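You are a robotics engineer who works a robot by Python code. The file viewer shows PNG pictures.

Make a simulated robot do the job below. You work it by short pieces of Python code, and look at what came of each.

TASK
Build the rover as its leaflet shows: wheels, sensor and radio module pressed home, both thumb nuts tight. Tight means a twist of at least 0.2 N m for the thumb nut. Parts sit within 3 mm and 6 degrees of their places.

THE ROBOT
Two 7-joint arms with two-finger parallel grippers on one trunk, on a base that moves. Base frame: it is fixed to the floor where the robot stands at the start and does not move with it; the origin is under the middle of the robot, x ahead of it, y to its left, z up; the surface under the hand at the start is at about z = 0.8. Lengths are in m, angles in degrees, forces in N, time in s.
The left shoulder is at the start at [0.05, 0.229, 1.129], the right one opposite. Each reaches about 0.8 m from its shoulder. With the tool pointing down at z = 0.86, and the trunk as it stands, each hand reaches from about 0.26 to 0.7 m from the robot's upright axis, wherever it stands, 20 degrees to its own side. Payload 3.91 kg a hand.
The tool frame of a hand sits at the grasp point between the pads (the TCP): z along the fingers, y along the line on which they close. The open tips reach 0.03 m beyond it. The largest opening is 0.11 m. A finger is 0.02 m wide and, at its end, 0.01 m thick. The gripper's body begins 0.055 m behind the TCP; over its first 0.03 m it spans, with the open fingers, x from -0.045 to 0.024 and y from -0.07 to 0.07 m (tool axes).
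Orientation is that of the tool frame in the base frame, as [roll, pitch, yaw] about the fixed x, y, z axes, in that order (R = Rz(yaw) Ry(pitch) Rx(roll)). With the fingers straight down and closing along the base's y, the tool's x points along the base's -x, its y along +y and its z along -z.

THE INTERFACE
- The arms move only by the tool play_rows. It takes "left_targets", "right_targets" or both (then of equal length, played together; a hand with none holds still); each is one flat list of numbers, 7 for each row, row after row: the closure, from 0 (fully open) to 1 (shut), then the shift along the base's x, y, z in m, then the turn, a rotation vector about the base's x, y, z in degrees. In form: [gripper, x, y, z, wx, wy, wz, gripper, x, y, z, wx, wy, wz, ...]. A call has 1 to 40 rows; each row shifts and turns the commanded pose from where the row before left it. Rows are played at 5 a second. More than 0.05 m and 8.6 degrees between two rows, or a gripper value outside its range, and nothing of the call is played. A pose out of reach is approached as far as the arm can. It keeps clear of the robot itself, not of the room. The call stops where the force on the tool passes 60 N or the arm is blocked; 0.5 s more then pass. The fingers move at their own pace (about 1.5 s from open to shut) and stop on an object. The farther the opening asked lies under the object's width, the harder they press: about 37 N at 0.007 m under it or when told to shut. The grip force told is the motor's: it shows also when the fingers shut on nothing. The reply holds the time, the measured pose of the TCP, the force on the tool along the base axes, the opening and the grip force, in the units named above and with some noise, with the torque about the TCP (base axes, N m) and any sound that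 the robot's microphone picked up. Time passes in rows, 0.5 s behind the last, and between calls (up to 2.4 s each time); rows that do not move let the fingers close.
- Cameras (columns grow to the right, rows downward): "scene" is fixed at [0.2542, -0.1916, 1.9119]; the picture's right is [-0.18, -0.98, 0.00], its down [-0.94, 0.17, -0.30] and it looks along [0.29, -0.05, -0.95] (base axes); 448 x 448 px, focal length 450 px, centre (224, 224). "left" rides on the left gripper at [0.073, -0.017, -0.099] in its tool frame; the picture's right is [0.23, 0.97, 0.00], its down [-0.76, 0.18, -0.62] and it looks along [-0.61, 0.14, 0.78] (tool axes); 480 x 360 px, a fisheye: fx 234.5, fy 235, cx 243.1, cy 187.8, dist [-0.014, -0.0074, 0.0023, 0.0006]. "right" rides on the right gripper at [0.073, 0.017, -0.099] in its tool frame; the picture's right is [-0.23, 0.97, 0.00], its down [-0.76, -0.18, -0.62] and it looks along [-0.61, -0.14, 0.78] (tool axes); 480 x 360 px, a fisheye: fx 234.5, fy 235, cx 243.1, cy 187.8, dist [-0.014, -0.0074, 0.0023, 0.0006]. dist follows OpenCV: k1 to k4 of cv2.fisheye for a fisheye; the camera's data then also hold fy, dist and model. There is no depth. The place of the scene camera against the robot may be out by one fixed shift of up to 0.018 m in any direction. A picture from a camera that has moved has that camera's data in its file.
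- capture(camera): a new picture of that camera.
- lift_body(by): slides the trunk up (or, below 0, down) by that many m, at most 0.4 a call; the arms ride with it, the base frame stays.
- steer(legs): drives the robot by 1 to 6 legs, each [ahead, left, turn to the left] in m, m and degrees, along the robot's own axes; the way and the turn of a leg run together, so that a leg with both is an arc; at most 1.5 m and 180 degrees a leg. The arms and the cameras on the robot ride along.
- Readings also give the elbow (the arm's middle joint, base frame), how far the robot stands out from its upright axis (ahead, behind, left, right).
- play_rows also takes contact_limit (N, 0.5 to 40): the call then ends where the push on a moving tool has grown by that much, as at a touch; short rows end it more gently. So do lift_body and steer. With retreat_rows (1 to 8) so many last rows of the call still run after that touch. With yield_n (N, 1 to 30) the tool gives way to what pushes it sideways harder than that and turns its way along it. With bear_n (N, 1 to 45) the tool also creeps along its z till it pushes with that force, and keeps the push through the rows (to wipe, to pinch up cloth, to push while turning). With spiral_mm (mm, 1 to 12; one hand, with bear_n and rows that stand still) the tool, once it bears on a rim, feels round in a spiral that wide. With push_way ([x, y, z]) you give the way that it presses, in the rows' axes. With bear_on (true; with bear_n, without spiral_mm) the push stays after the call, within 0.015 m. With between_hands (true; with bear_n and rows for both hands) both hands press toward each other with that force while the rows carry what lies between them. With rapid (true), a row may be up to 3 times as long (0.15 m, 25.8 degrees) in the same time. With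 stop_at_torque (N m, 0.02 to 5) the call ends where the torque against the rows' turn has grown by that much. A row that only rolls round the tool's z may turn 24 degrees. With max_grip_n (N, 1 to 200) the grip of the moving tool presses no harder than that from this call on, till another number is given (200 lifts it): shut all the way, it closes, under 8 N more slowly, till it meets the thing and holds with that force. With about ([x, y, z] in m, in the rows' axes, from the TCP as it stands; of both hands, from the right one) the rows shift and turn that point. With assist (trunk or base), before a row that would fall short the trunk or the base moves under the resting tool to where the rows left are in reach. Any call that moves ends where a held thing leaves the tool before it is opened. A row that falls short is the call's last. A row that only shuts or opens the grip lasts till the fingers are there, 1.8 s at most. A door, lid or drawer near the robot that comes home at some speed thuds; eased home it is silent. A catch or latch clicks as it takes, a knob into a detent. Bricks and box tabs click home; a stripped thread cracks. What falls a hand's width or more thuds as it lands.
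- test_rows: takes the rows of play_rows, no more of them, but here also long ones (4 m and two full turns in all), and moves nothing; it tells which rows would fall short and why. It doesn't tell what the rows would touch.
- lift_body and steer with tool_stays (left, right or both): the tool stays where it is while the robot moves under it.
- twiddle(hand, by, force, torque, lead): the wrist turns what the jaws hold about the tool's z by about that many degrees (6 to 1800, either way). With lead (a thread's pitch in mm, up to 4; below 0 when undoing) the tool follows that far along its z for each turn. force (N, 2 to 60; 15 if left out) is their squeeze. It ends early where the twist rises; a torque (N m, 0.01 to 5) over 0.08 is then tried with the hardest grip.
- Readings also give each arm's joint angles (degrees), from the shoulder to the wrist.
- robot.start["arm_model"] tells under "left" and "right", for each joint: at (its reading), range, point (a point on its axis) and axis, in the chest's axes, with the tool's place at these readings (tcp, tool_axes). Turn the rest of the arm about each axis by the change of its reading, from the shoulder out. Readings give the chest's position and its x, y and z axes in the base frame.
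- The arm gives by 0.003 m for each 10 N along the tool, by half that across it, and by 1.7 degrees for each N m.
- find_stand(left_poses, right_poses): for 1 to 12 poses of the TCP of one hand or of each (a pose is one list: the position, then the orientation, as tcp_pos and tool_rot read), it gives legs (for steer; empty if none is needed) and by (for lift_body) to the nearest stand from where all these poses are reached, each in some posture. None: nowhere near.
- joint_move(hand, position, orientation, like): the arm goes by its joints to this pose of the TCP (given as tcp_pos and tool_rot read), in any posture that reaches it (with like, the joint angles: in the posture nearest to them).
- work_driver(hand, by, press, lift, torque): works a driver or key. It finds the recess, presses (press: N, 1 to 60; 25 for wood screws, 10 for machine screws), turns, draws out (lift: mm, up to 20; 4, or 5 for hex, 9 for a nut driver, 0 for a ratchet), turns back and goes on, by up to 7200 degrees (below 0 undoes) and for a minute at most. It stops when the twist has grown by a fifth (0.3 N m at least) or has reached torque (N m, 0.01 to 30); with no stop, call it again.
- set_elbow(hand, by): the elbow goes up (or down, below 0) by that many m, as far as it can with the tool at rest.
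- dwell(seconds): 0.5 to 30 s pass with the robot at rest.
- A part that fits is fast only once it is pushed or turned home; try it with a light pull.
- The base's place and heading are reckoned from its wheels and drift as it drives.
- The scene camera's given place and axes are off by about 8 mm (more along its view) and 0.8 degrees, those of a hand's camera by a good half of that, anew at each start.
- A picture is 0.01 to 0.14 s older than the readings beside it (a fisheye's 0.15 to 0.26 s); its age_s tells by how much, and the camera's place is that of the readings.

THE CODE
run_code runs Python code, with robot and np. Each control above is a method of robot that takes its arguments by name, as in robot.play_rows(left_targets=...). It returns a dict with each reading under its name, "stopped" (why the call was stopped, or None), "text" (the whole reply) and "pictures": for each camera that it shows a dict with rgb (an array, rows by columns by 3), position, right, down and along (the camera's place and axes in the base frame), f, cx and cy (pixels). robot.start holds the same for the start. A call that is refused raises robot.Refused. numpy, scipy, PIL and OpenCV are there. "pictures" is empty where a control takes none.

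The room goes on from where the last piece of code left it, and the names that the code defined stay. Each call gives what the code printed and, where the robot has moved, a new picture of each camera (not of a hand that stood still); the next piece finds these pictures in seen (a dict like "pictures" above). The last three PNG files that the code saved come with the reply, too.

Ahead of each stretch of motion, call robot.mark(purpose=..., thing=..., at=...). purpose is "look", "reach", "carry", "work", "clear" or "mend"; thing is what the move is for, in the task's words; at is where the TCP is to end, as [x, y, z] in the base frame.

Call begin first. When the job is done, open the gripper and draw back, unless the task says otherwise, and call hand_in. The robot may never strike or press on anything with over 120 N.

Request:
begin()

```text
The code runs in /workdir/runs/start0.
time: 0.0
left_tcp_pos: [0.3501, -0.0413, 1.1248]
left_tool_rot: [-180.0, 0.0, -180.0]
left_wrist_force: [0.1, 0.4, 0.3]
left_torque: [0.01, 0.0, 0.01]
left_opening: 0.1103
left_grasp_force: 0.1
left_joint angles: [109.1, 7.1, -76.0, 94.1, -69.3, 104.1, -88.0]
left_elbow: [0.3427, 0.2502, 1.2366]
right_tcp_pos: [0.362, -0.3999, 1.1805]
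right_tool_rot: [180.0, 0.1, -179.9]
right_wrist_force: [0.0, 0.7, 0.2]
right_torque: [0.0, 0.0, 0.01]
right_opening: 0.11
right_grasp_force: 0.0
right_joint angles: [-6.4, 120.7, 27.8, 98.1, -56.0, 103.0, -158.5]
right_elbow: [0.087, -0.4913, 1.2929]
trunk travel left (down, up): [-0.349, 0.154]
robot x, y, heading: [0.0009, 0.0018, 0.4]
stands out: [0.409, 0.295, 0.303, 0.561]
chest position: [0.001, 0.0001, 1.1279]
chest axes: [[1.0, 0.0, 0.0], [0.0, 1.0, 0.0], [0.0, 0.0, 1.0]]
at 0 s; pictures: scene, right, left
```

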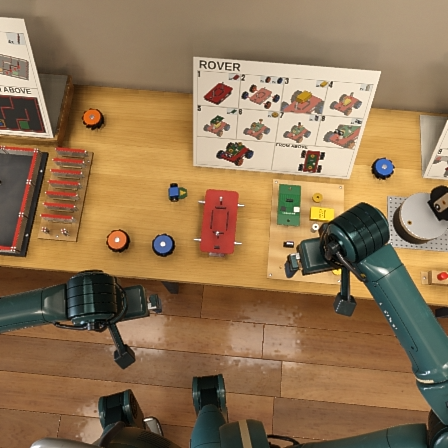

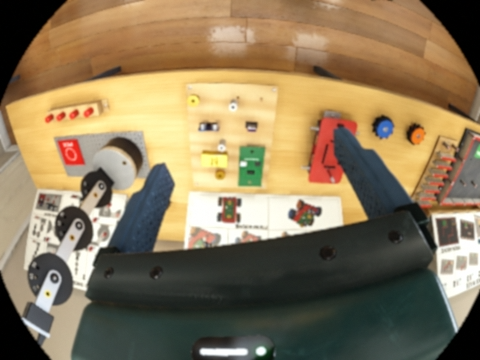

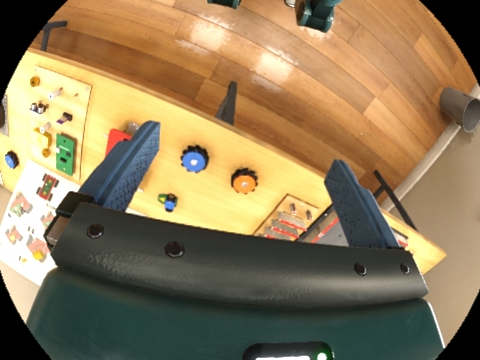

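```python
from PIL import Image
import cv2, os
print(robot.start.keys())
print(robot.start['arm_model'])
for k,p in robot.start['pictures'].items():
    print(k,{a:b for a,b in p.items() if a!='rgb'})
def crop(p,x0,y0,x1,y1,s,name):
    rgb=p['rgb'] if isinstance(p,dict) else p
    im=Image.fromarray(np.asarray(rgb).astype(np.uint8)).crop((x0,y0,x1,y1)).resize((int((x1-x0)*s),int((y1-y0)*s)),Image.LANCZOS)
    im.save(name)
P=robot.start['pictures']
crop(P['scene'],185,50,390,185,7,'a.png')
crop(P['scene'],150,165,360,295,7,'b.png')
print(os.listdir('.'))
```

```text
dict_keys(['stopped', 'text', 'time', 'left_tcp_pos', 'left_tool_rot', 'left_wrist_force', 'left_torque', 'left_opening', 'left_grasp_force', 'left_joint angles', 'left_elbow', 'right_tcp_pos', 'right_tool_rot', 'right_wrist_force', 'right_torque', 'right_opening', 'right_grasp_force', 'right_joint angles', 'right_elbow', 'trunk travel left (down, up)', 'robot x, y, heading', 'stands out', 'chest position', 'chest axes', 'pictures', 'arm_model'])
{'left': {'at': [109.11, 7.07, -76.04, 94.13, -69.26, 104.06, -87.99], 'range': [[-66.0, 170.0], [-23.0, 147.0], [-147.0, 147.0], [2.0, 144.0], [-164.0, 164.0], [-115.0, 115.0], [-172.0, 172.0]], 'point': [[0.05, 0.1646, 0.0], [0.05, 0.229, 0.0], [0.1372, 0.2404, 0.0302], [0.3414, 0.2479, 0.1061], [0.3569, 0.1559, 0.1363], [0.35, -0.0419, 0.1858], [0.35, -0.0419, 0.1308]], 'axis': [[0.0, -1.0, 0.0], [-0.3274, 0.0, 0.9449], [-0.9377, -0.123, -0.325], [0.3458, -0.2395, -0.9072], [0.0339, 0.9694, -0.243], [0.9994, -0.0349, -0.0001], [0.0001, 0.0001, 1.0]], 'slides': [False, False, False, False, False, False, False], 'tcp': [0.3499, -0.0419, -0.0042], 'tool_axes': [[-1.0, -0.0002, 0.0001], [-0.0002, 1.0, -0.0001], [-0.0001, -0.0001, -1.0]]}, 'right': {'at': [-6.44, 120.69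, 27.83, 98.09, -56.01, 103.02, -158.5], 'range': [[-66.0, 170.0], [-23.0, 147.0], [-147.0, 147.0], [2.0, 144.0], [-164.0, 164.0], [-115.0, 115.0], [-172.0, 172.0]], 'point': [[0.05, -0.1646, 0.0], [0.05, -0.229, 0.0], [0.0553, -0.309, 0.0472], [0.0862, -0.4908, 0.1632], [0.177, -0.4729, 0.1958], [0.3619, -0.4001, 0.2417], [0.3619, -0.4001, 0.1867]], 'axis': [[0.0, -1.0, 0.0], [-0.9937, 0.0, 0.1122], [0.0573, -0.8599, 0.5072], [-0.3786, 0.4514, 0.808], [0.9065, 0.3569, 0.2254], [-0.3664, 0.9304, 0.0004], [0.0, 0.0004, -1.0]], 'slides': [False, False, False, False, False, False, False], 'tcp': [0.3619, -0.4, 0.0517], 'tool_axes': [[-1.0, 0.0001, 0.0], [0.0001, 1.0, 0.0004], [0.0, 0.0004, -1.0]]}}
scene {'position': array([ 0.2542, -0.1916,  1.9119]), 'right': array([-0.1812, -0.9834,  0.    ]), 'down': array([-0.9385,  0.1729, -0.2987]), 'along': array([ 0.2938, -0.0541, -0.9543]), 'f': 450.4, 'cx': 224.0, 'cy': 224.0, 'age_s': 0.079}
right {'position': array([ 0.2885, -0.3834,  1.2794]), 'right': array([ 0.2278,  0.9737, -0.0013]), 'down': array([ 0.7606, -0.1771,  0.6246]), 'along': array([ 0.6079, -0.1433, -0.781 ]), 'f': 234.5, 'cx': 243.1, 'cy': 187.8, 'fy': 235.0, 'dist': array([-0.014 , -0.0074,  0.0023,  0.0006]), 'model': 'fisheye', 'age_s': 0.172}
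left {'position': array([ 0.2764, -0.0604,  1.223 ]), 'right': array([-2.278e-01,  9.737e-01, -3.000e-04]), 'down': array([0.7613, 0.1783, 0.6233]), 'along': array([ 0.607 ,  0.1418, -0.7819]), 'f': 234.5, 'cx': 243.1, 'cy': 187.8, 'fy': 235.0, 'dist': array([-0.014 , -0.0074,  0.0023,  0.0006]), 'model': 'fisheye', 'age_s': 0.208}
['now.json', '.link', '.new', 'a.png', '.mark', '.shown', 'printed.txt', 'pics', 'b.png']
at 0 s; pictures: a.png, b.png
```

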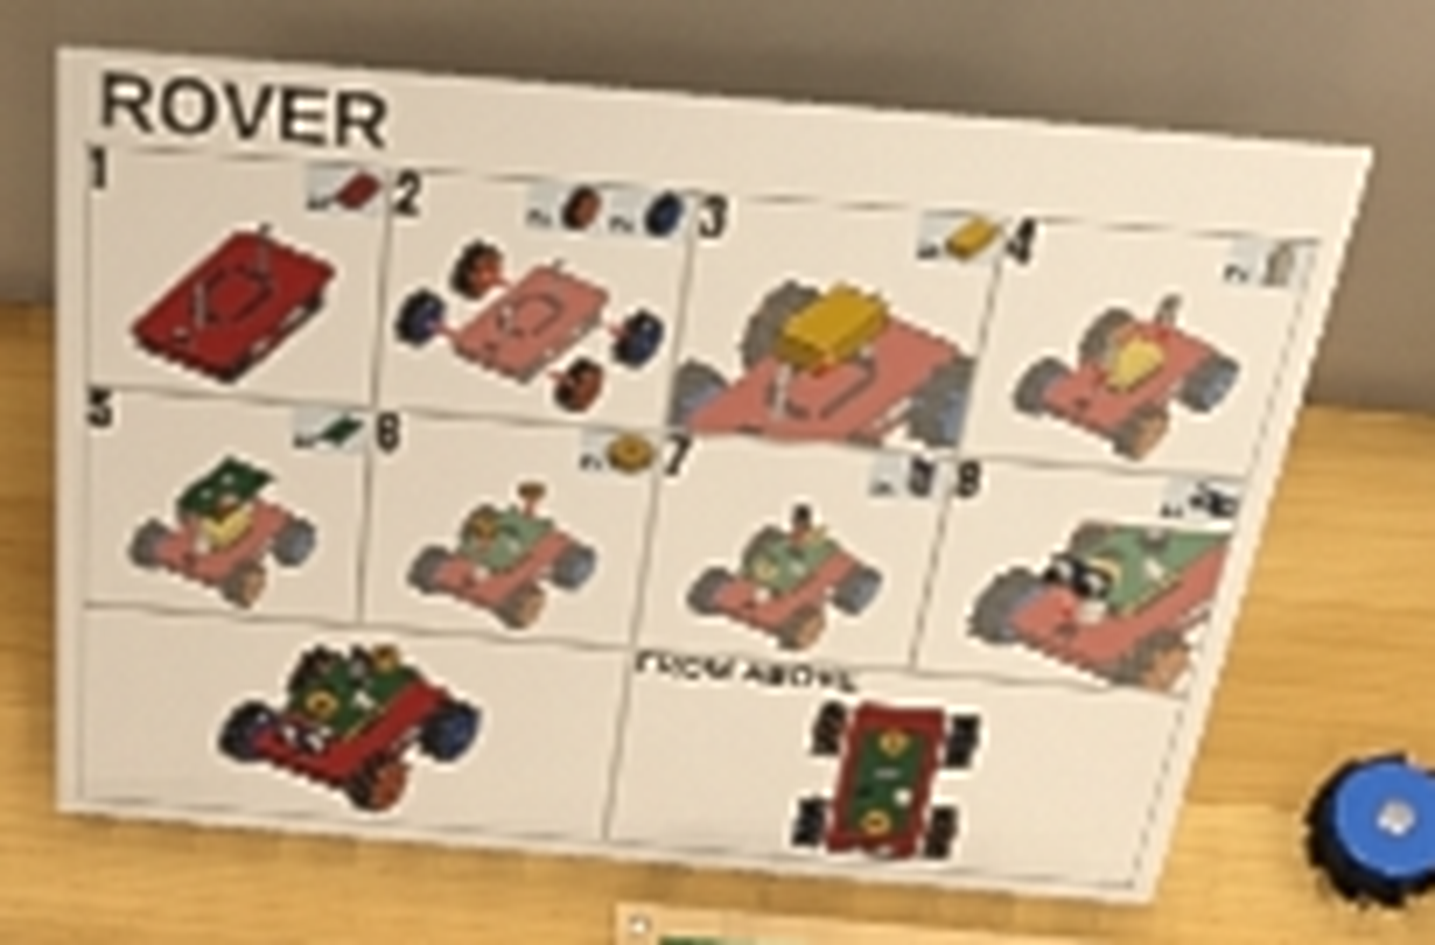

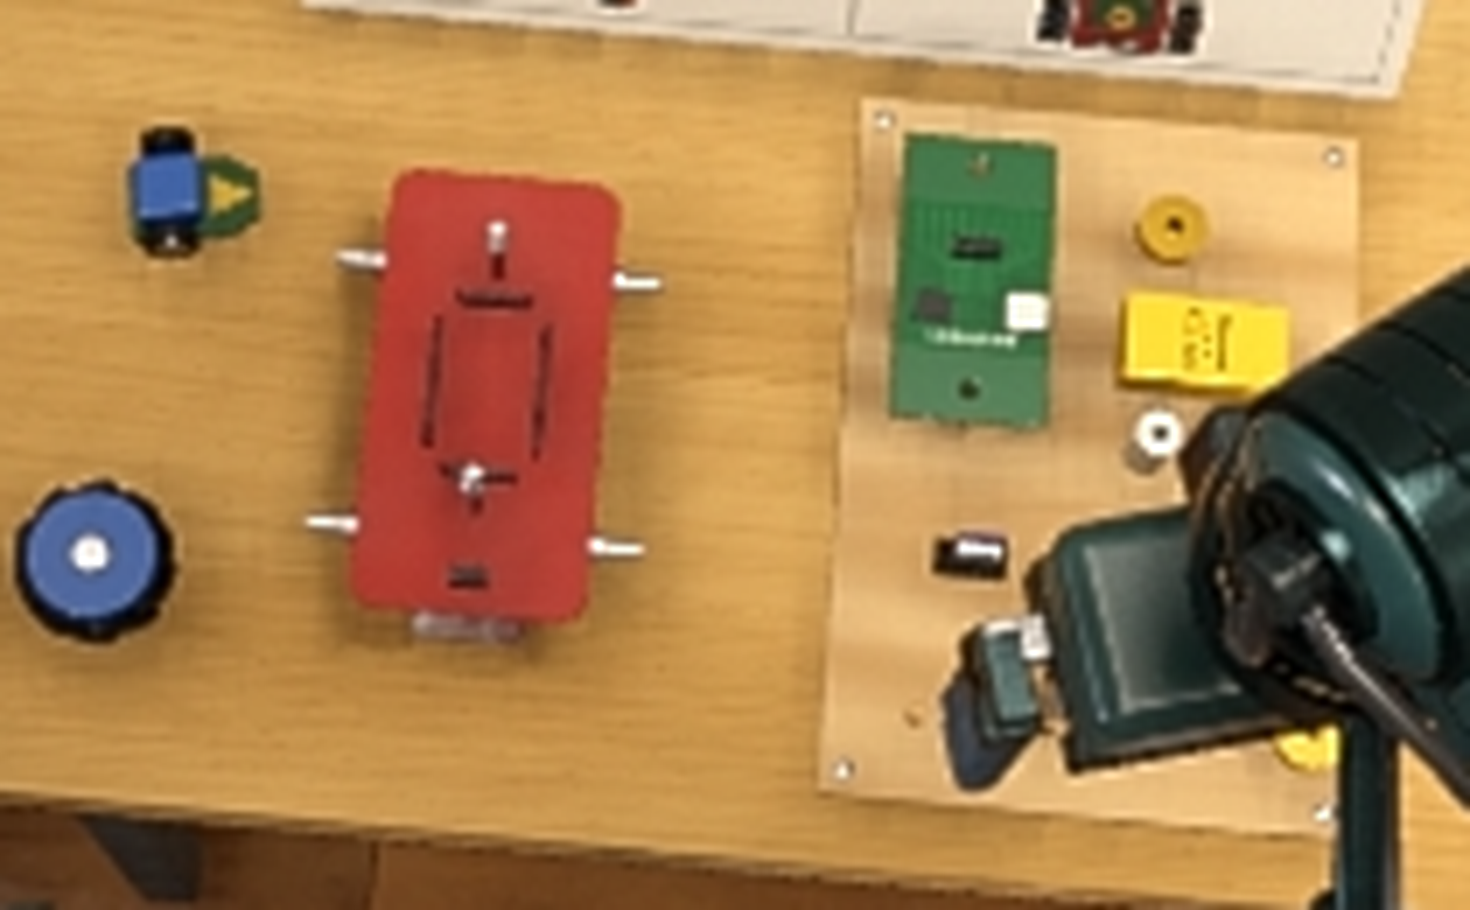

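```python
import time
def cap(c,n=1):
    acc=None
    for i in range(n):
        r=robot.capture(camera=c); p=r['pictures'][c]
        a=np.asarray(p['rgb']).astype(float)
        acc=a if acc is None else acc+a
    p=dict(p); p['rgb']=acc/n
    return p
t=time.time()
S0=cap('scene',8); R0=cap('right',4); L0=cap('left',4)
print(time.time()-t)
r=robot.capture(camera='scene'); print(r['text'])
crop(S0,185,50,390,185,7,'a.png')
crop(R0,170,60,370,250,6,'b.png')
crop(L0,0,50,280,260,5,'c.png')
```

```text
8.439815998077393
taken
at 0 s; pictures: a.png, b.png, c.png
```

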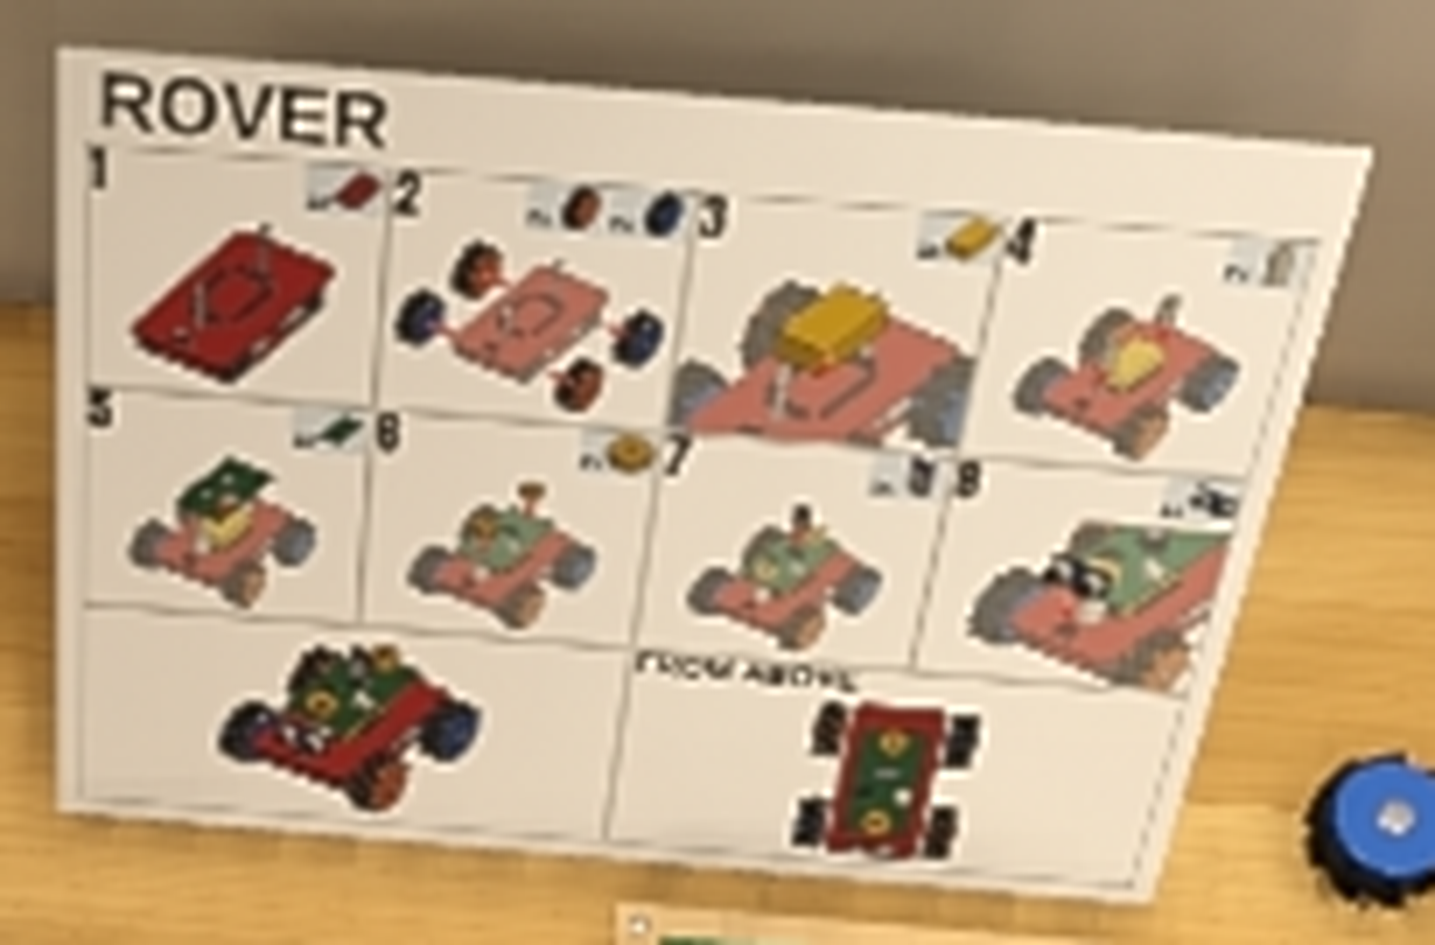

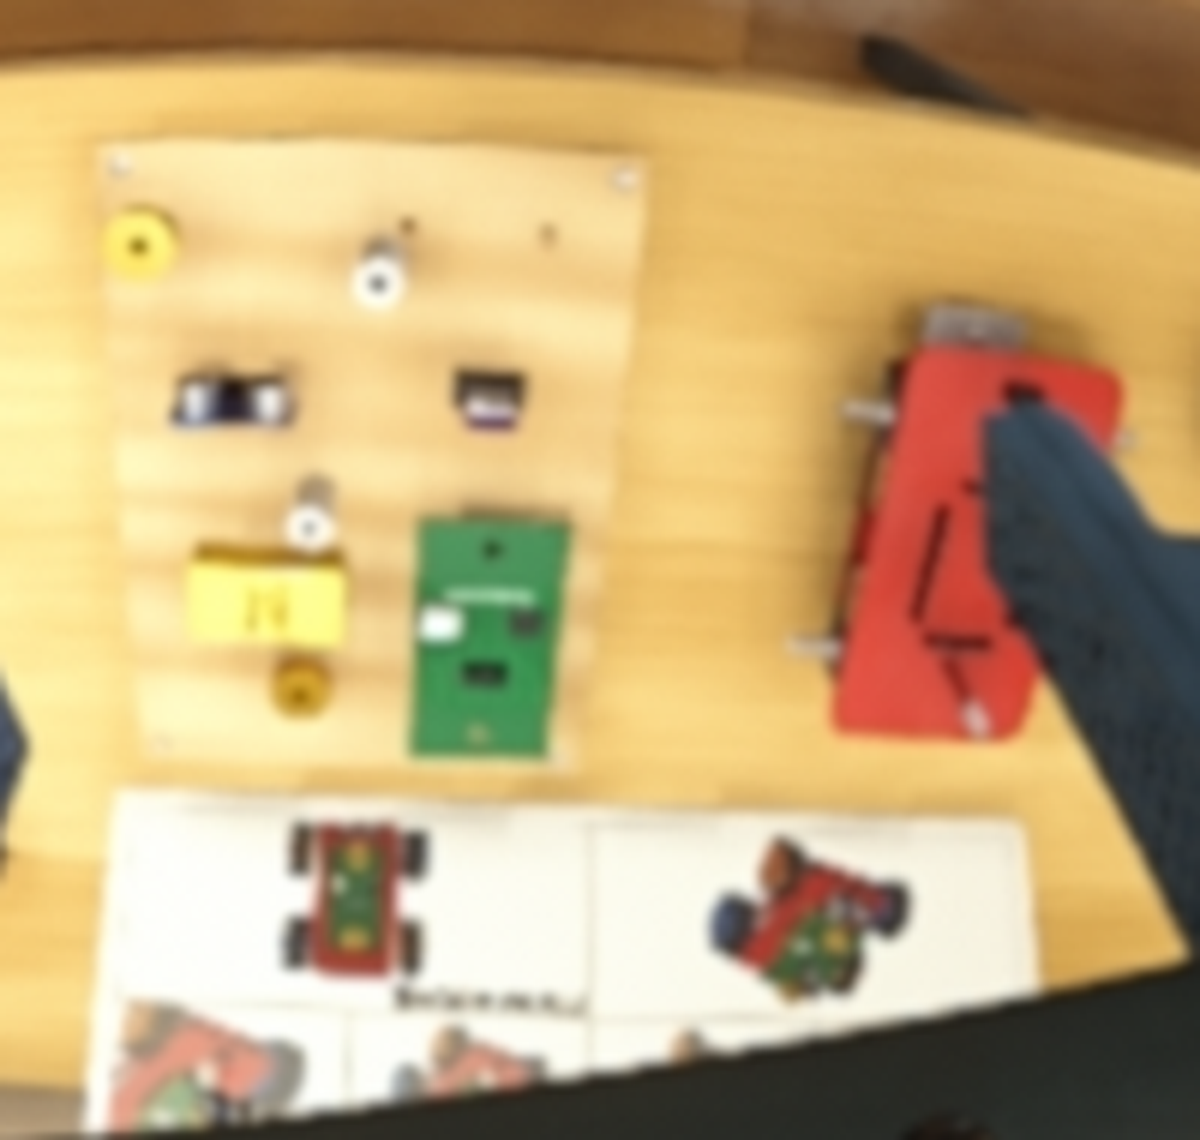

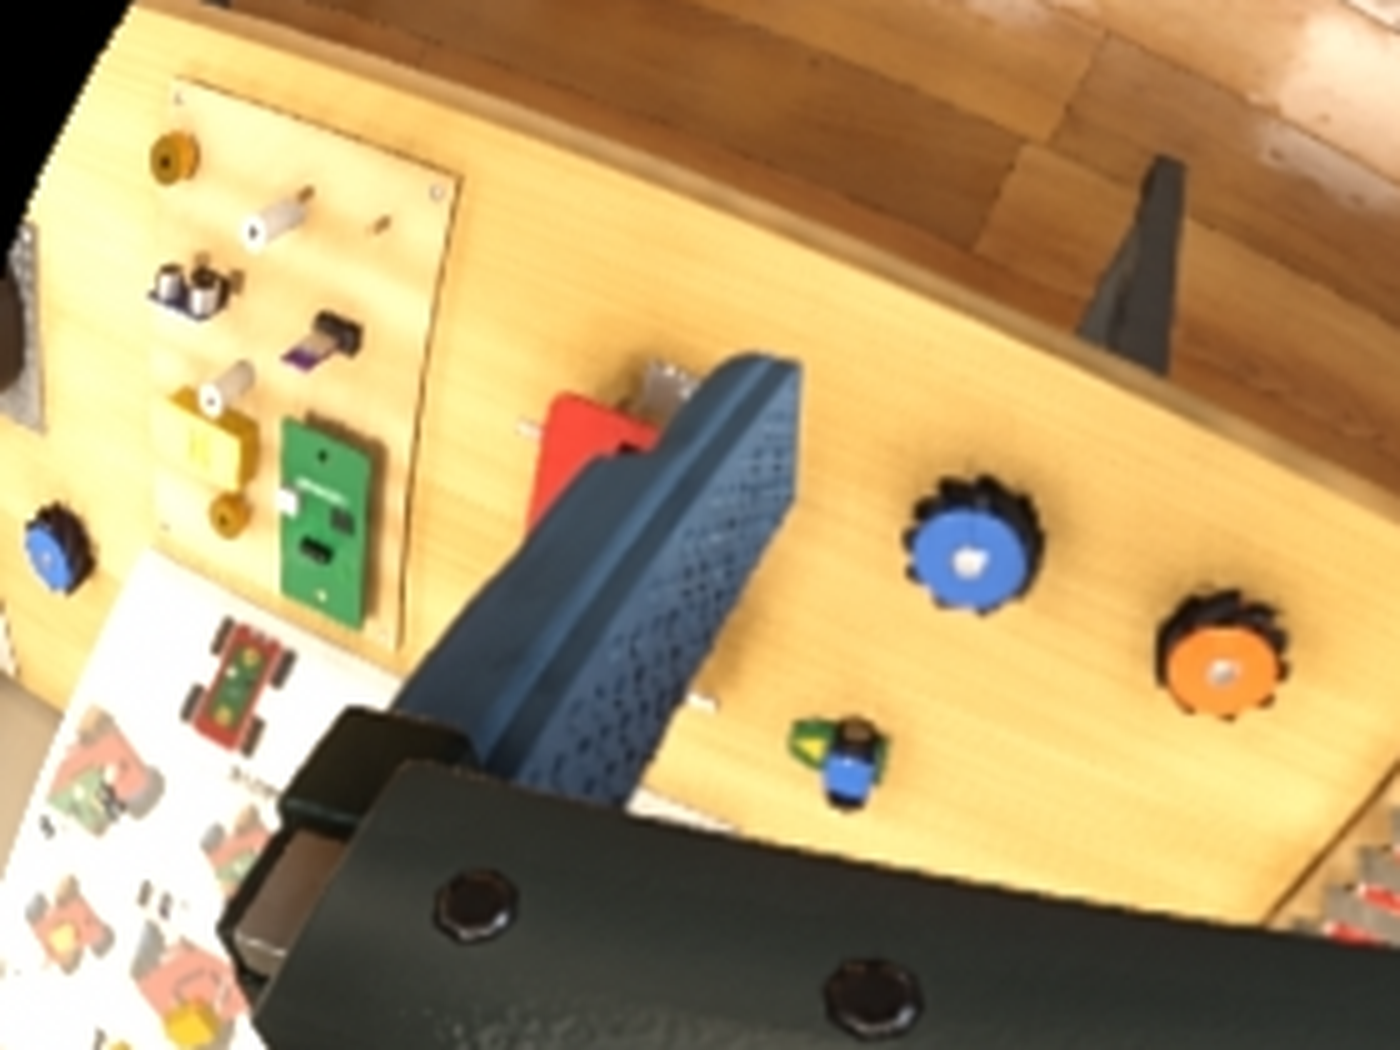

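```python
from scipy.spatial.transform import Rotation as Rot
from scipy.optimize import least_squares
np.set_printoptions(precision=4,suppress=True,linewidth=150)
def camR(p):
    M=np.array([p['right'],p['down'],p['along']],float).T
    U,_,Vt=np.linalg.svd(M); return U@Vt
def ray(p,u,v):
    if p.get('model')=='fisheye':
        x=(u-p['cx'])/p['f']; y=(v-p['cy'])/p['fy']; td=np.hypot(x,y); th=td; k=p['dist']
        for i in range(20):
            th=td/(1+k[0]*th**2+k[1]*th**4+k[2]*th**6+k[3]*th**8)
        s=np.sin(th)/max(td,1e-9); d=np.array([x*s,y*s,np.cos(th)])
    else:
        d=np.array([(u-p['cx'])/p['f'],(v-p['cy'])/p['f'],1]); d/=np.linalg.norm(d)
    return np.array(p['position'],float),camR(p)@d
def proj(p,X):
    X=np.asarray(X,float); c=(X-p['position'])@camR(p)
    if p.get('model')=='fisheye':
        r=np.hypot(c[...,0],c[...,1]); th=np.arctan2(r,c[...,2]); k=p['dist']
        td=th*(1+k[0]*th**2+k[1]*th**4+k[2]*th**6+k[3]*th**8); s=td/np.maximum(r,1e-9)
        return np.stack([p['cx']+p['f']*c[...,0]*s,p['cy']+p['fy']*c[...,1]*s],-1)
    return np.stack([p['cx']+p['f']*c[...,0]/c[...,2],p['cy']+p['f']*c[...,1]/c[...,2]],-1)
def onz(p,u,v,z):
    o,d=ray(p,u,v); return o+d*(z-o[2])/d[2]
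def tri(obs):
    A=np.zeros((3,3));b=np.zeros(3)
    for p,u,v in obs:
        o,d=ray(p,u,v); M=np.eye(3)-np.outer(d,d); A+=M; b+=M@o
    X=np.linalg.solve(A,b)
    return X,[np.round(proj(p,X)-[u,v],1) for p,u,v in obs]
s=lambda x,y:(S0,150+x/7-.5,165+y/7-.5)
rr=lambda x,y:(R0,170+x/6-.5,60+y/6-.5)
l=lambda x,y:(L0,x/5-.5,50+y/5-.5)
F={'tray_nl':[s(842,770),rr(626,179),l(437,191)],
'tray_nr':[s(1323,814),rr(119,165),l(178,97)],
'tray_fr':[s(1333,157),rr(161,744),l(165,526)],
'tray_fl':[s(883,120),rr(560,757),l(381,632)],
'spacerA':[s(1160,433),rr(309,527),l(211,402)],
'spacerB':[rr(378,284),l(254,232)],
'nutA':[s(1176,224),rr(299,694),l(225,518)],
'nutB':[rr(138,246),l(165,161)],
'pcb_hole_n':[s(968,387),rr(491,549),l(323,456)],
'pcb_hole_f':[s(979,163),rr(479,734),l(320,596)],
'pcb_white':[s(1027,311),rr(440,624),l(285,500)],
'axle_nr':[s(643,549),rr(843,408),l(518,427)],
'axle_fr':[s(661,285),rr(790,645)],
'axle_fl':[s(338,258),l(718,705)],
'stud_f':[s(498,232),rr(978,722)],
'blue1':[s(90,553),l(968,563)],
'blue2':[(S0,185+1395/7-.5,50+817/7-.5),l(47,557)],
'or1':[(S0,117.5,239.5),l(1221,671)],
'toy':[s(166,185),l(848,778)],
}
for k,o in F.items(): print(k,*tri(o))
print(onz(S0,92,117,0.82))
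for u,v in [(193,165),(350,178),(193,57),(381,71)]: print(onz(S0,u,v,0.80))
crop(S0,0,0,448,448,3,'a.png')
```

```text
tray_nl [ 0.4269 -0.3487  0.8103] [array([4.2, 6.2]), array([1.7, 2.9]), array([2. , 4.8])]
tray_nr [ 0.3793 -0.5091  0.8186] [array([4.4, 6.5]), array([3.3, 2.6]), array([0.5, 4.3])]
tray_fr [ 0.6226 -0.5813  0.8105] [array([4.8, 5. ]), array([1.9, 2.8]), array([2.3, 2.3])]
tray_fl [ 0.6711 -0.4195  0.8049] [array([4.5, 4.6]), array([0.5, 2.5]), array([3.4, 2.9])]
spacerA [ 0.5217 -0.483   0.8383] [array([4.6, 5.4]), array([2. , 3.1]), array([2.3, 3.1])]
spacerB [ 0.4275 -0.438   0.8422] [array([-0.2, -0.8]), array([-0. ,  0.7])]
nutA [ 0.6052 -0.5144  0.8172] [array([4.6, 5. ]), array([1.4, 2.6]), array([2.6, 2.9])]
nutB [ 0.3985 -0.5144  0.8268] [array([-0.2, -0.6]), array([-0. ,  0.5])]
pcb_hole_n [ 0.5559 -0.4242  0.8197] [array([4.8, 5.3]), array([1.4, 3. ]), array([2.9, 3.4])]
pcb_hole_f [ 0.6424 -0.4484  0.8179] [array([4.7, 4.7]), array([1. , 2.9]), array([3.2, 2.6])]
pcb_white [ 0.5784 -0.4496  0.8286] [array([4.6, 5.1]), array([1.2, 2.8]), array([2.9, 3.2])]
axle_nr [ 0.5143 -0.2919  0.8383] [array([3.6, 5.2]), array([0.2, 3.1]), array([3.1, 3.8])]
axle_fr [ 0.6406 -0.3148  0.7875] [array([-0.6,  0.7]), array([-0.6,  0.7])]
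axle_fl [ 0.6541 -0.2066  0.8255] [array([3.7, 1.8]), array([3.2, 3.1])]
stud_f [ 0.6454 -0.2524  0.8569] [array([-1.1,  1.3]), array([-1.1,  1.4])]
blue1 [ 0.5714 -0.098   0.7918] [array([3.5, 1.2]), array([3.2, 2.7])]
blue2 [ 0.6507 -0.6954  0.8375] [array([3.4, 4.5]), array([1.8, 4.2])]
or1 [0.613  0.0227 0.7739] [array([ 1.2, -0.1]), array([1.2, 0.4])]
toy [ 0.7061 -0.1469  0.8018] [array([3.2, 1. ]), array([2.7, 2. ])]
[0.9586 0.047  0.82  ]
[ 0.7756 -0.2026  0.8   ]
[ 0.6622 -0.6091  0.8   ]
[ 1.1166 -0.2582  0.8   ]
[ 0.9705 -0.7857  0.8   ]
at 0 s; pictures: a.png
```

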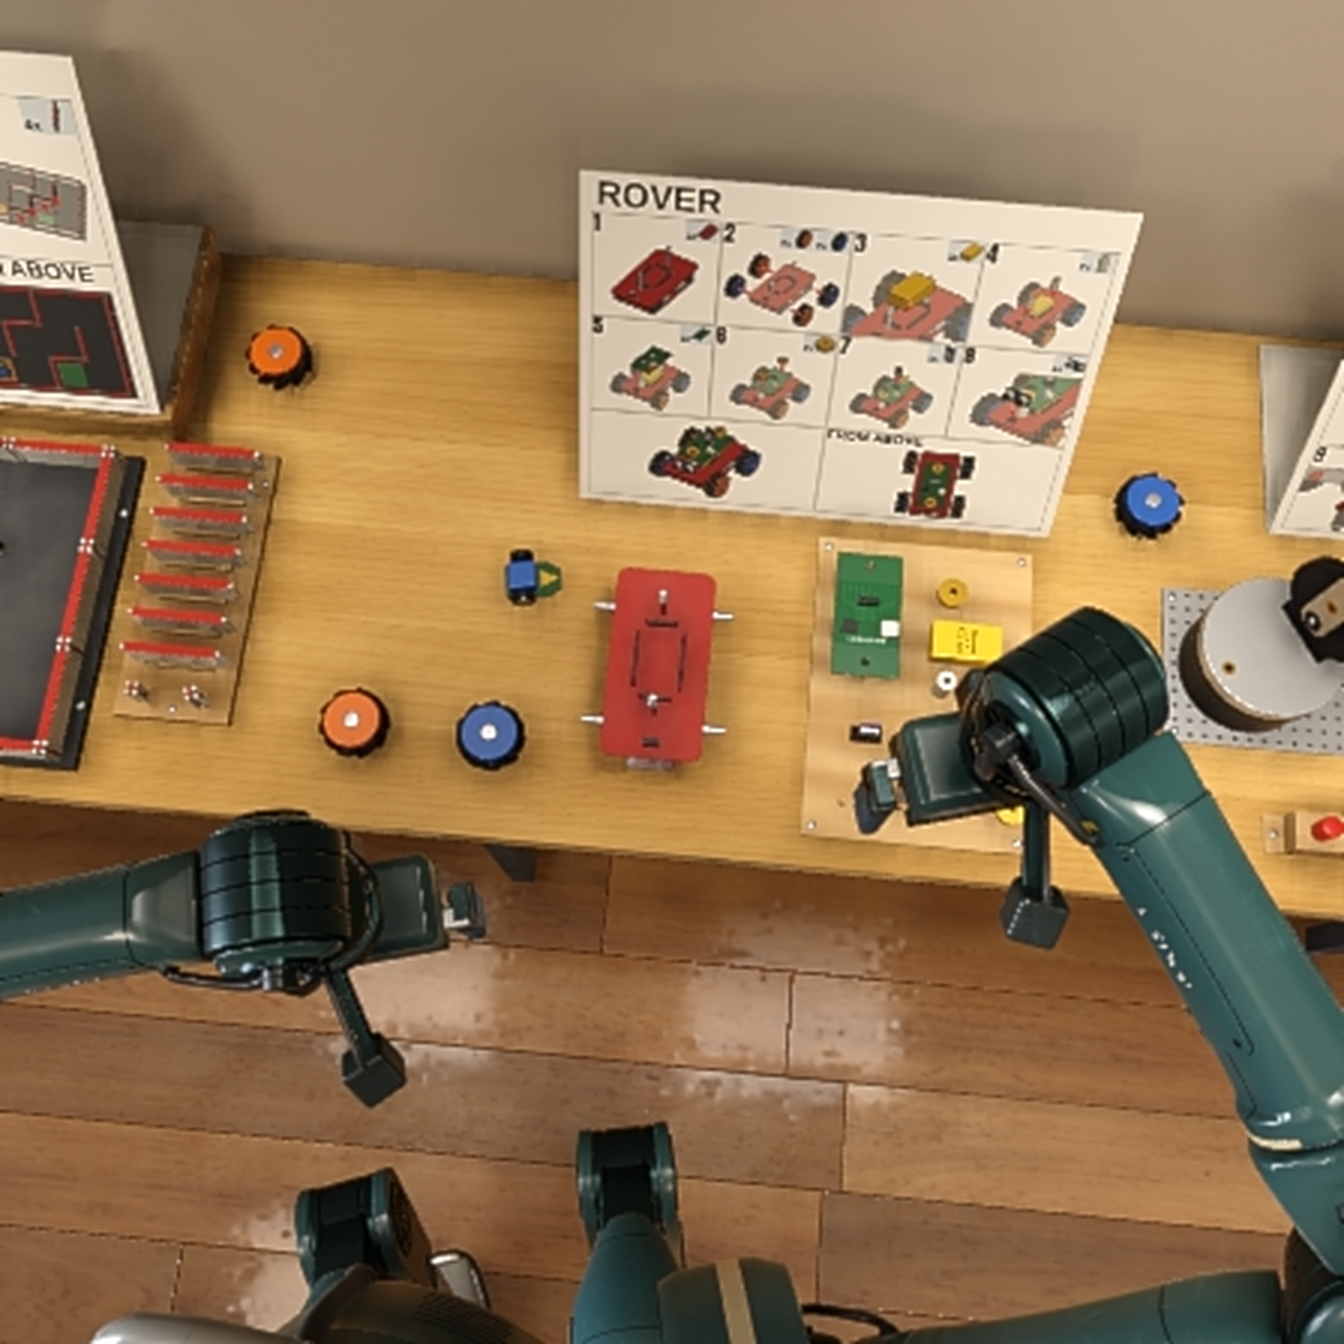

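```python
print('foot',tri([(S0,173,292),(L0,232,82)]), tri([(S0,173,292),(R0,315,68)]))
print('foot2',onz(S0,437,316,0.03))
for z in (0.1,0.2,0.3): print('base front',onz(S0,115,392,z),onz(S0,208,376,z))
for u,v in [(0,266),(200,282),(440,305)]: print('edge',onz(S0,u+4,v+5,0.8))
for u,v in [(75,85),(190,94),(410,111)]: print('back',onz(S0,u+4,v+5,0.8))
AM=robot.start['arm_model']
def fk(h,q,allp=False):
    m=AM[h]; R=np.eye(3); t=np.zeros(3); pts=[]
    for i in range(7):
        a=np.array(m['axis'][i]); a=a/np.linalg.norm(a); p=np.array(m['point'][i])
        pts.append(R@p+t)
        Ri=Rot.from_rotvec(a*np.radians(q[i]-m['at'][i])).as_matrix()
        t=R@(p-Ri@p)+t; R=R@Ri
    T=R@np.array(m['tcp'])+t; Rt=R@np.array(m['tool_axes']).T
    return (T,Rt,np.array(pts)) if allp else (T,Rt)
for h in AM: print(h,fk(h,[0]*7,True))
crop(L0,0,0,480,360,3,'a.png'); crop(R0,0,0,480,360,3,'b.png')
```

```text
foot (array([ 0.566 , -0.0444,  0.0244]), [array([2.9, 2.9]), array([1.3, 3. ])]) (array([ 0.5912, -0.022 , -0.0976]), [array([-0.1,  2.3]), array([-0.1,  1.6])])
foot2 [ 0.2846 -1.0884  0.03  ]
base front [0.2331 0.2307 0.1   ] [ 0.2258 -0.1243  0.1   ]
base front [0.2342 0.2074 0.2   ] [ 0.2274 -0.128   0.2   ]
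base front [0.2354 0.1841 0.3   ] [ 0.229  -0.1318  0.3   ]
edge [0.575  0.3097 0.8   ]
edge [ 0.4446 -0.1763  0.8   ]
edge [ 0.2829 -0.7429  0.8   ]
back [1.0653 0.0795 0.8   ]
back [ 0.9768 -0.2383  0.8   ]
back [ 0.8115 -0.8346  0.8   ]
left (array([ 0.05  ,  0.2289, -0.8001]), array([[-1.    , -0.    ,  0.0001],
       [-0.    ,  1.    , -0.0002],
       [-0.0001, -0.0002, -1.    ]]), array([[ 0.05  ,  0.1646,  0.    ],
       [ 0.05  ,  0.229 ,  0.    ],
       [ 0.05  ,  0.229 , -0.093 ],
       [ 0.07  ,  0.229 , -0.31  ],
       [ 0.05  ,  0.229 , -0.406 ],
       [ 0.0501,  0.2289, -0.6101],
       [ 0.0501,  0.2289, -0.6651]]))
right (array([ 0.0499, -0.229 , -0.8   ]), array([[-1.    ,  0.0001, -0.0001],
       [ 0.0001,  1.    , -0.0001],
       [ 0.0001, -0.0001, -1.    ]]), array([[ 0.05  , -0.1646,  0.    ],
       [ 0.05  , -0.229 ,  0.    ],
       [ 0.05  , -0.229 , -0.093 ],
       [ 0.0699, -0.229 , -0.31  ],
       [ 0.0499, -0.229 , -0.406 ],
       [ 0.0499, -0.2291, -0.61  ],
       [ 0.0499, -0.2291, -0.665 ]]))
at 0 s; pictures: a.png, b.png
```

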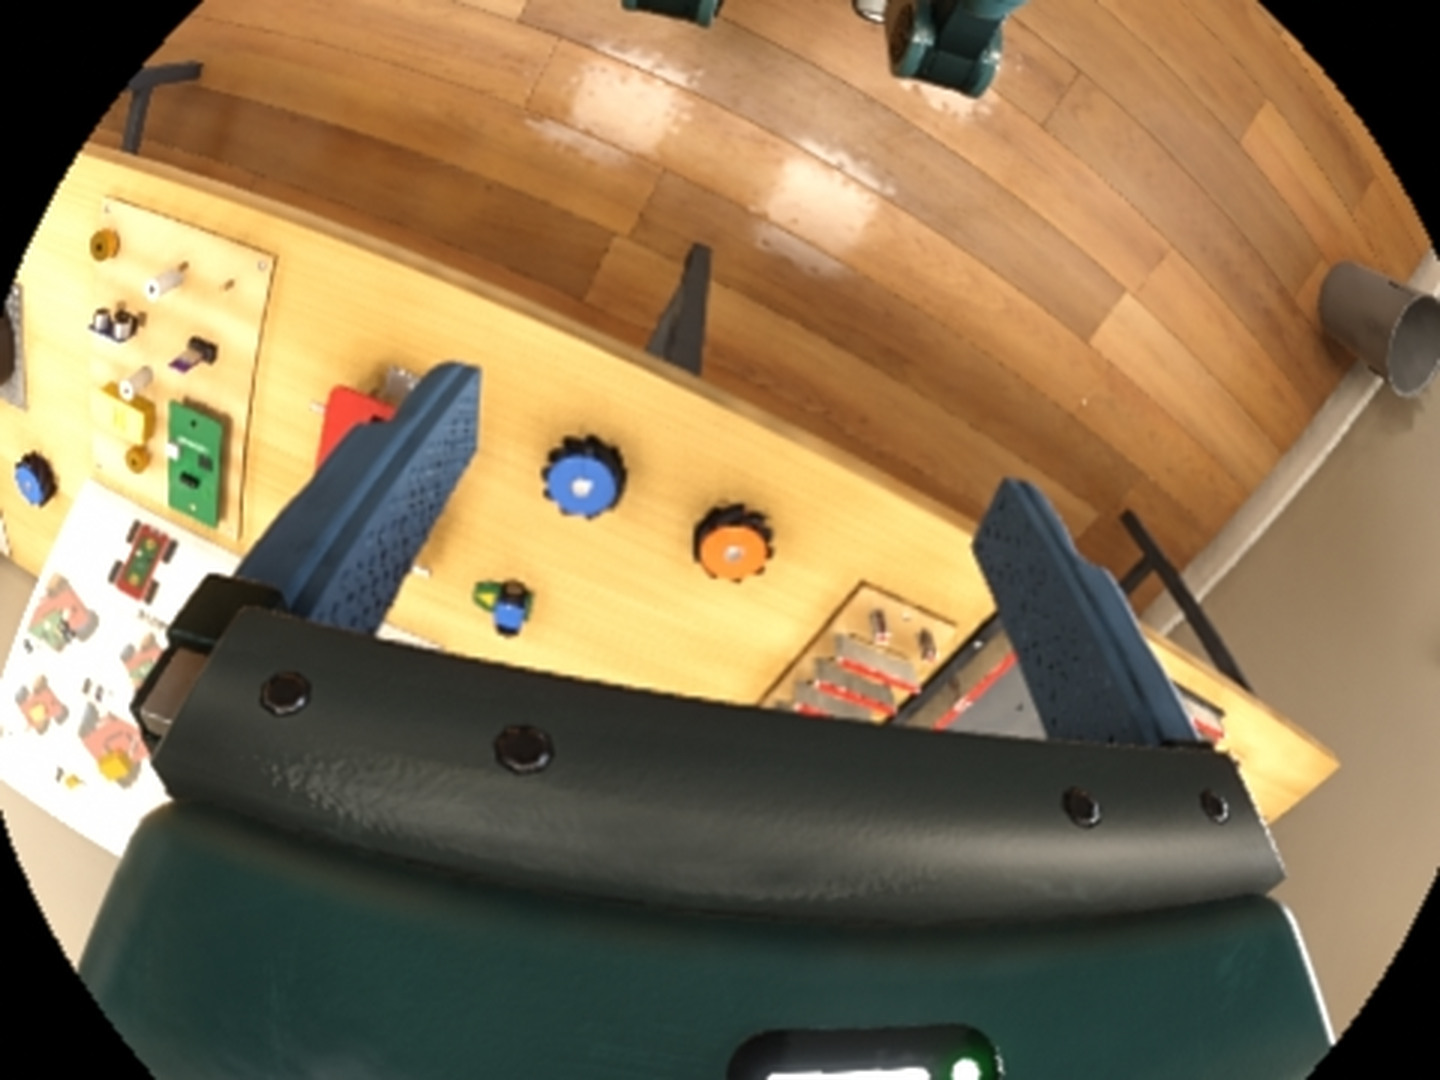

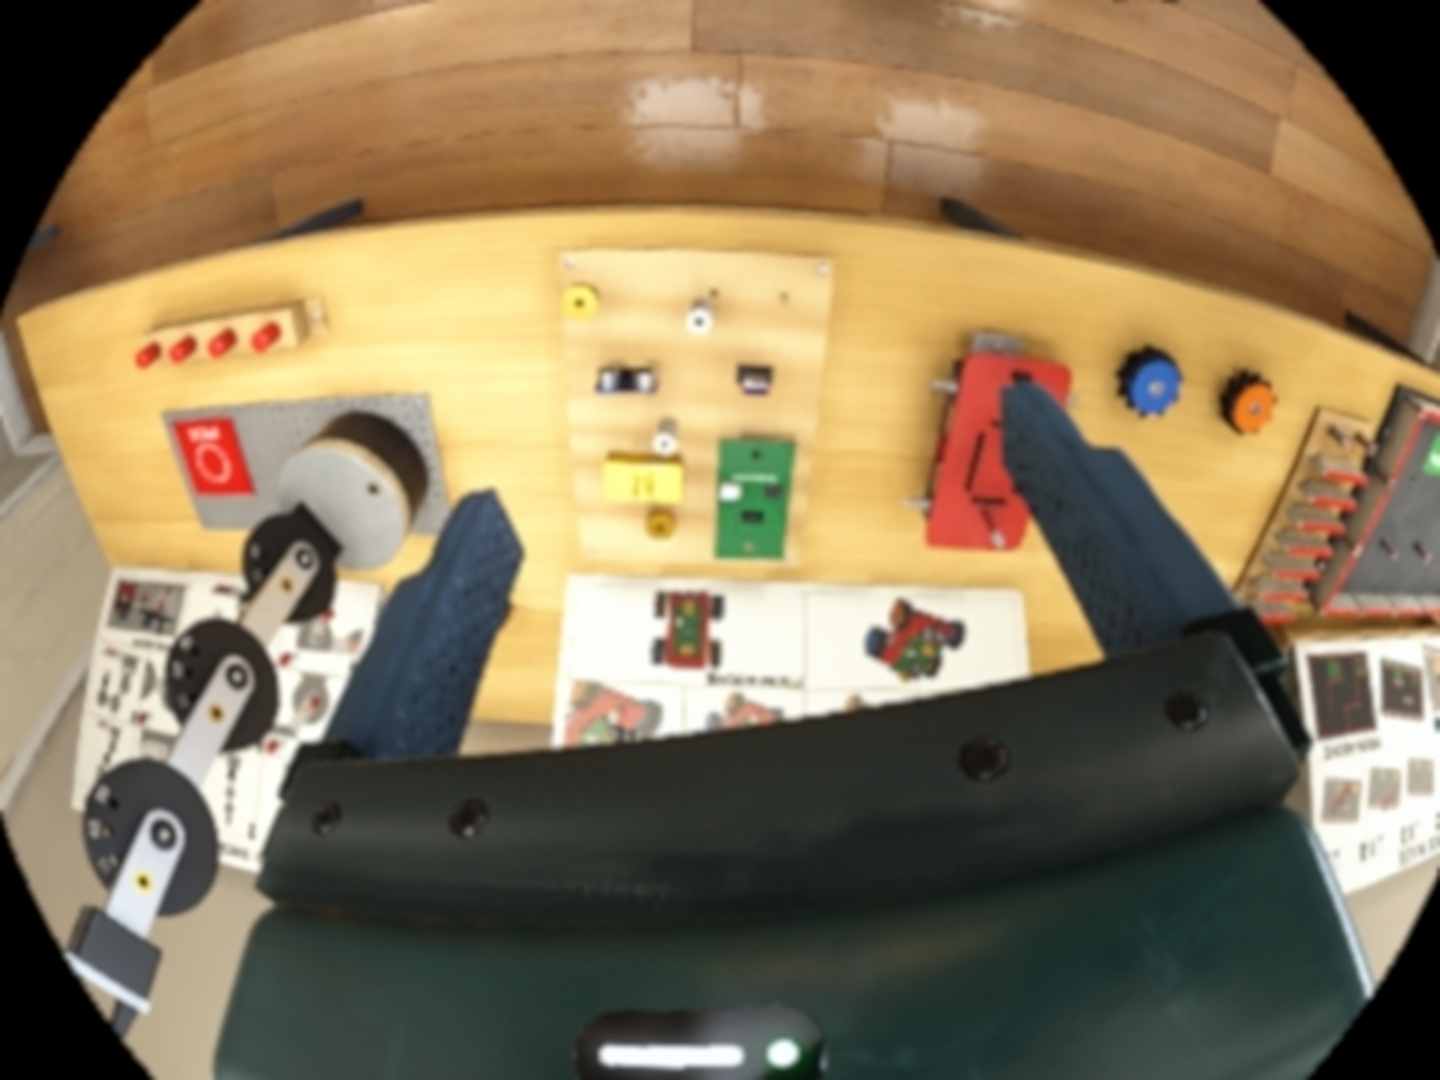

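```python
def Rz(a): return Rot.from_euler('z',a,degrees=True).as_matrix()
def Ry(a): return Rot.from_euler('y',a,degrees=True).as_matrix()
def Rx(a): return Rot.from_euler('x',a,degrees=True).as_matrix()
RD=np.diag([-1.,1,-1])
def toolR(yaw,tilt):
    # yaw: heading of -tool x (camera is behind); tilt>0: fingers lean toward the heading (camera underneath)
    return Rz(yaw)@Ry(-tilt)@RD
def ik(h,T,R,q0=None,n=6,wq=0.02):
    rg=np.array(AM[h]['range']); mid=rg.mean(1); half=(rg[:,1]-rg[:,0])/2
    best=None; rs=np.random.RandomState(0)
    for i in range(n):
        qi=np.array(q0,float) if (q0 is not None and i==0) else mid+half*rs.uniform(-.7,.7,7)
        qi=np.clip(qi,rg[:,0]+.1,rg[:,1]-.1)
        def f(q):
            t,r=fk(h,q); return np.r_[(t-T)*100,Rot.from_matrix(r@R.T).as_rotvec()*20,wq*((q-mid)/half)**3]
        s_=least_squares(f,qi,bounds=(rg[:,0],rg[:,1]),max_nfev=60)
        if best is None or s_.cost<best.cost: best=s_
    return np.round(best.x),round(float(np.linalg.norm(best.fun[:6])),3)
RT=Rz(-15.5)
for k,o in F.items(): print(k,RT.T@tri(o)[0])
print('or2',RT.T@onz(S0,92+4,117+4,0.822))
for nm,(u,v,z) in {'wall far L':(56,149,.855),'wall far R':(87,152,.855),'rack fr':(93,152,.805),'rack nr':(77,241,.805),'toyarm':(440,200,.87),'toybase':(423,215,.85),'leaf bl':(193,165,.8),'leaf br':(350,178,.8),'box':(62,140,.82),'box2':(70,76,.82)}.items(): print(nm,RT.T@onz(S0,u+4,v+5,z))
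c=onz(S0,444,205,.87)
for u,v in [(97,188),(73,228),(50,278),(38,325)]:
    o,d=ray(R0,u,v); t=np.linalg.norm((c-o)[:2])/np.linalg.norm(d[:2]); print(RT.T@(o+d*t))
ch=np.array([0.21,-0.07,1.128])
def chk(h,g,yaw,tilt,off=0.02):
    R=toolR(yaw,tilt); T=np.array(g)-R[:,2]*off-ch
    print(h,g,yaw,tilt,*ik(h,T,R,AM[h]['at'],n=1))
for y in (30,45,60): chk('left',(0.895,.29,.812),y,40)
for y in (-40,0,40,90): chk('left',(0.571,.055,.812),y,40)
chk('left',(0.575,0,.84),90,-50);chk('left',(0.685,0,.84),90,-50)
chk('right',(0.575,-.15,.84),-90,-50);chk('right',(0.685,-.15,.84),-90,-50)
for y in (-40,-20,0): chk('right',(0.818,-.5,.812),y,40)
for y in (-40,0,40): chk('right',(0.571,.173,.812),y,40)
```

```text
tray_nl [ 0.5046 -0.222   0.8103]
tray_nr [ 0.5016 -0.3893  0.8186]
tray_fr [ 0.7553 -0.3938  0.8105]
tray_fl [ 0.7588 -0.2249  0.8049]
spacerA [ 0.6318 -0.326   0.8383]
spacerB [ 0.529  -0.3079  0.8422]
nutA [ 0.7207 -0.334   0.8172]
nutB [ 0.5215 -0.3891  0.8268]
pcb_hole_n [ 0.6491 -0.2602  0.8197]
pcb_hole_f [ 0.7389 -0.2604  0.8179]
pcb_white [ 0.6775 -0.2786  0.8286]
axle_nr [ 0.5736 -0.1439  0.8383]
axle_fr [ 0.7014 -0.1322  0.7875]
axle_fl [ 0.6855 -0.0243  0.8255]
stud_f [ 0.6894 -0.0708  0.8569]
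blue1 [0.5768 0.0582 0.7918]
blue2 [ 0.8129 -0.4962  0.8375]
or1 [0.5846 0.1857 0.7739]
toy [0.7197 0.0471 0.8018]
or2 [0.8988 0.2876 0.822 ]
wall far L [0.7772 0.3514 0.855 ]
wall far R [0.7758 0.2701 0.855 ]
rack fr [0.7999 0.2723 0.805 ]
rack nr [0.5511 0.27   0.805 ]
toyarm [ 0.7174 -0.6219  0.87  ]
toybase [ 0.682  -0.5874  0.85  ]
leaf bl [ 0.7879 -0.0003  0.8   ]
leaf br [ 0.7873 -0.4207  0.8   ]
box [0.8208 0.3561 0.82  ]
box2 [1.0203 0.3722 0.82  ]
[ 0.7024 -0.6366  0.896 ]
[ 0.7037 -0.6353  1.0277]
[ 0.707  -0.6323  1.1525]
[ 0.7148 -0.6245  1.2483]
left (0.895, 0.29, 0.812) 30 40 [  80.   36. -103.   62. -130.   53. -103.] 0.0
left (0.895, 0.29, 0.812) 45 40 [  81.   29. -106.   54. -128.   61.  -91.] 0.0
left (0.895, 0.29, 0.812) 60 40 [  80.   20. -107.   39. -123.   68.  -85.] 0.0
left (0.571, 0.055, 0.812) -40 40 [  42.   62.  -78.  137. -154.   53. -136.] 0.0
left (0.571, 0.055, 0.812) 0 40 [  90.   30. -131.  138. -158.   85.  -54.] 0.0
left (0.571, 0.055, 0.812) 40 40 [  85.   16. -120.  124. -129.  104.  -25.] 0.0
left (0.571, 0.055, 0.812) 90 40 [  87.    9. -116.  100.  -96.  104.    3.] 0.0
left (0.575, 0, 0.84) 90 -50 [ 62.  58. -87. 118. -77.  38. -49.] 0.0
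left (0.685, 0, 0.84) 90 -50 [ 58.  44. -73.  92. -70.  53. -61.] 0.0
right (0.575, -0.15, 0.84) -90 -50 [ -66.  144.   25.  118.   35.   18. -142.] 0.0
right (0.685, -0.15, 0.84) -90 -50 [ -66.  147.   29.  101.   18.   27. -120.] 3.144
right (0.818, -0.5, 0.812) -40 40 [ -66.  147.   15.   85. -119.   32.  -64.] 2.079
right (0.818, -0.5, 0.812) -20 40 [ -66.  147.    9.   84. -138.   17.  -60.] 0.468
right (0.818, -0.5, 0.812) 0 40 [ -66.  147.    1.   80.  -63.   -8. -150.] 0.16
right (0.571, 0.173, 0.812) -40 40 [ -66.  147.   61.  134. -117.   43.  -39.] 35.106
right (0.571, 0.173, 0.812) 0 40 [ -66.  147.   57.  135. -134.   34.  -65.] 30.796
right (0.571, 0.173, 0.812) 40 40 [ -66.  147.   54.  133. -141.   22.  -93.] 26.794
at 0 s; pictures: none, as the robot has not moved
```

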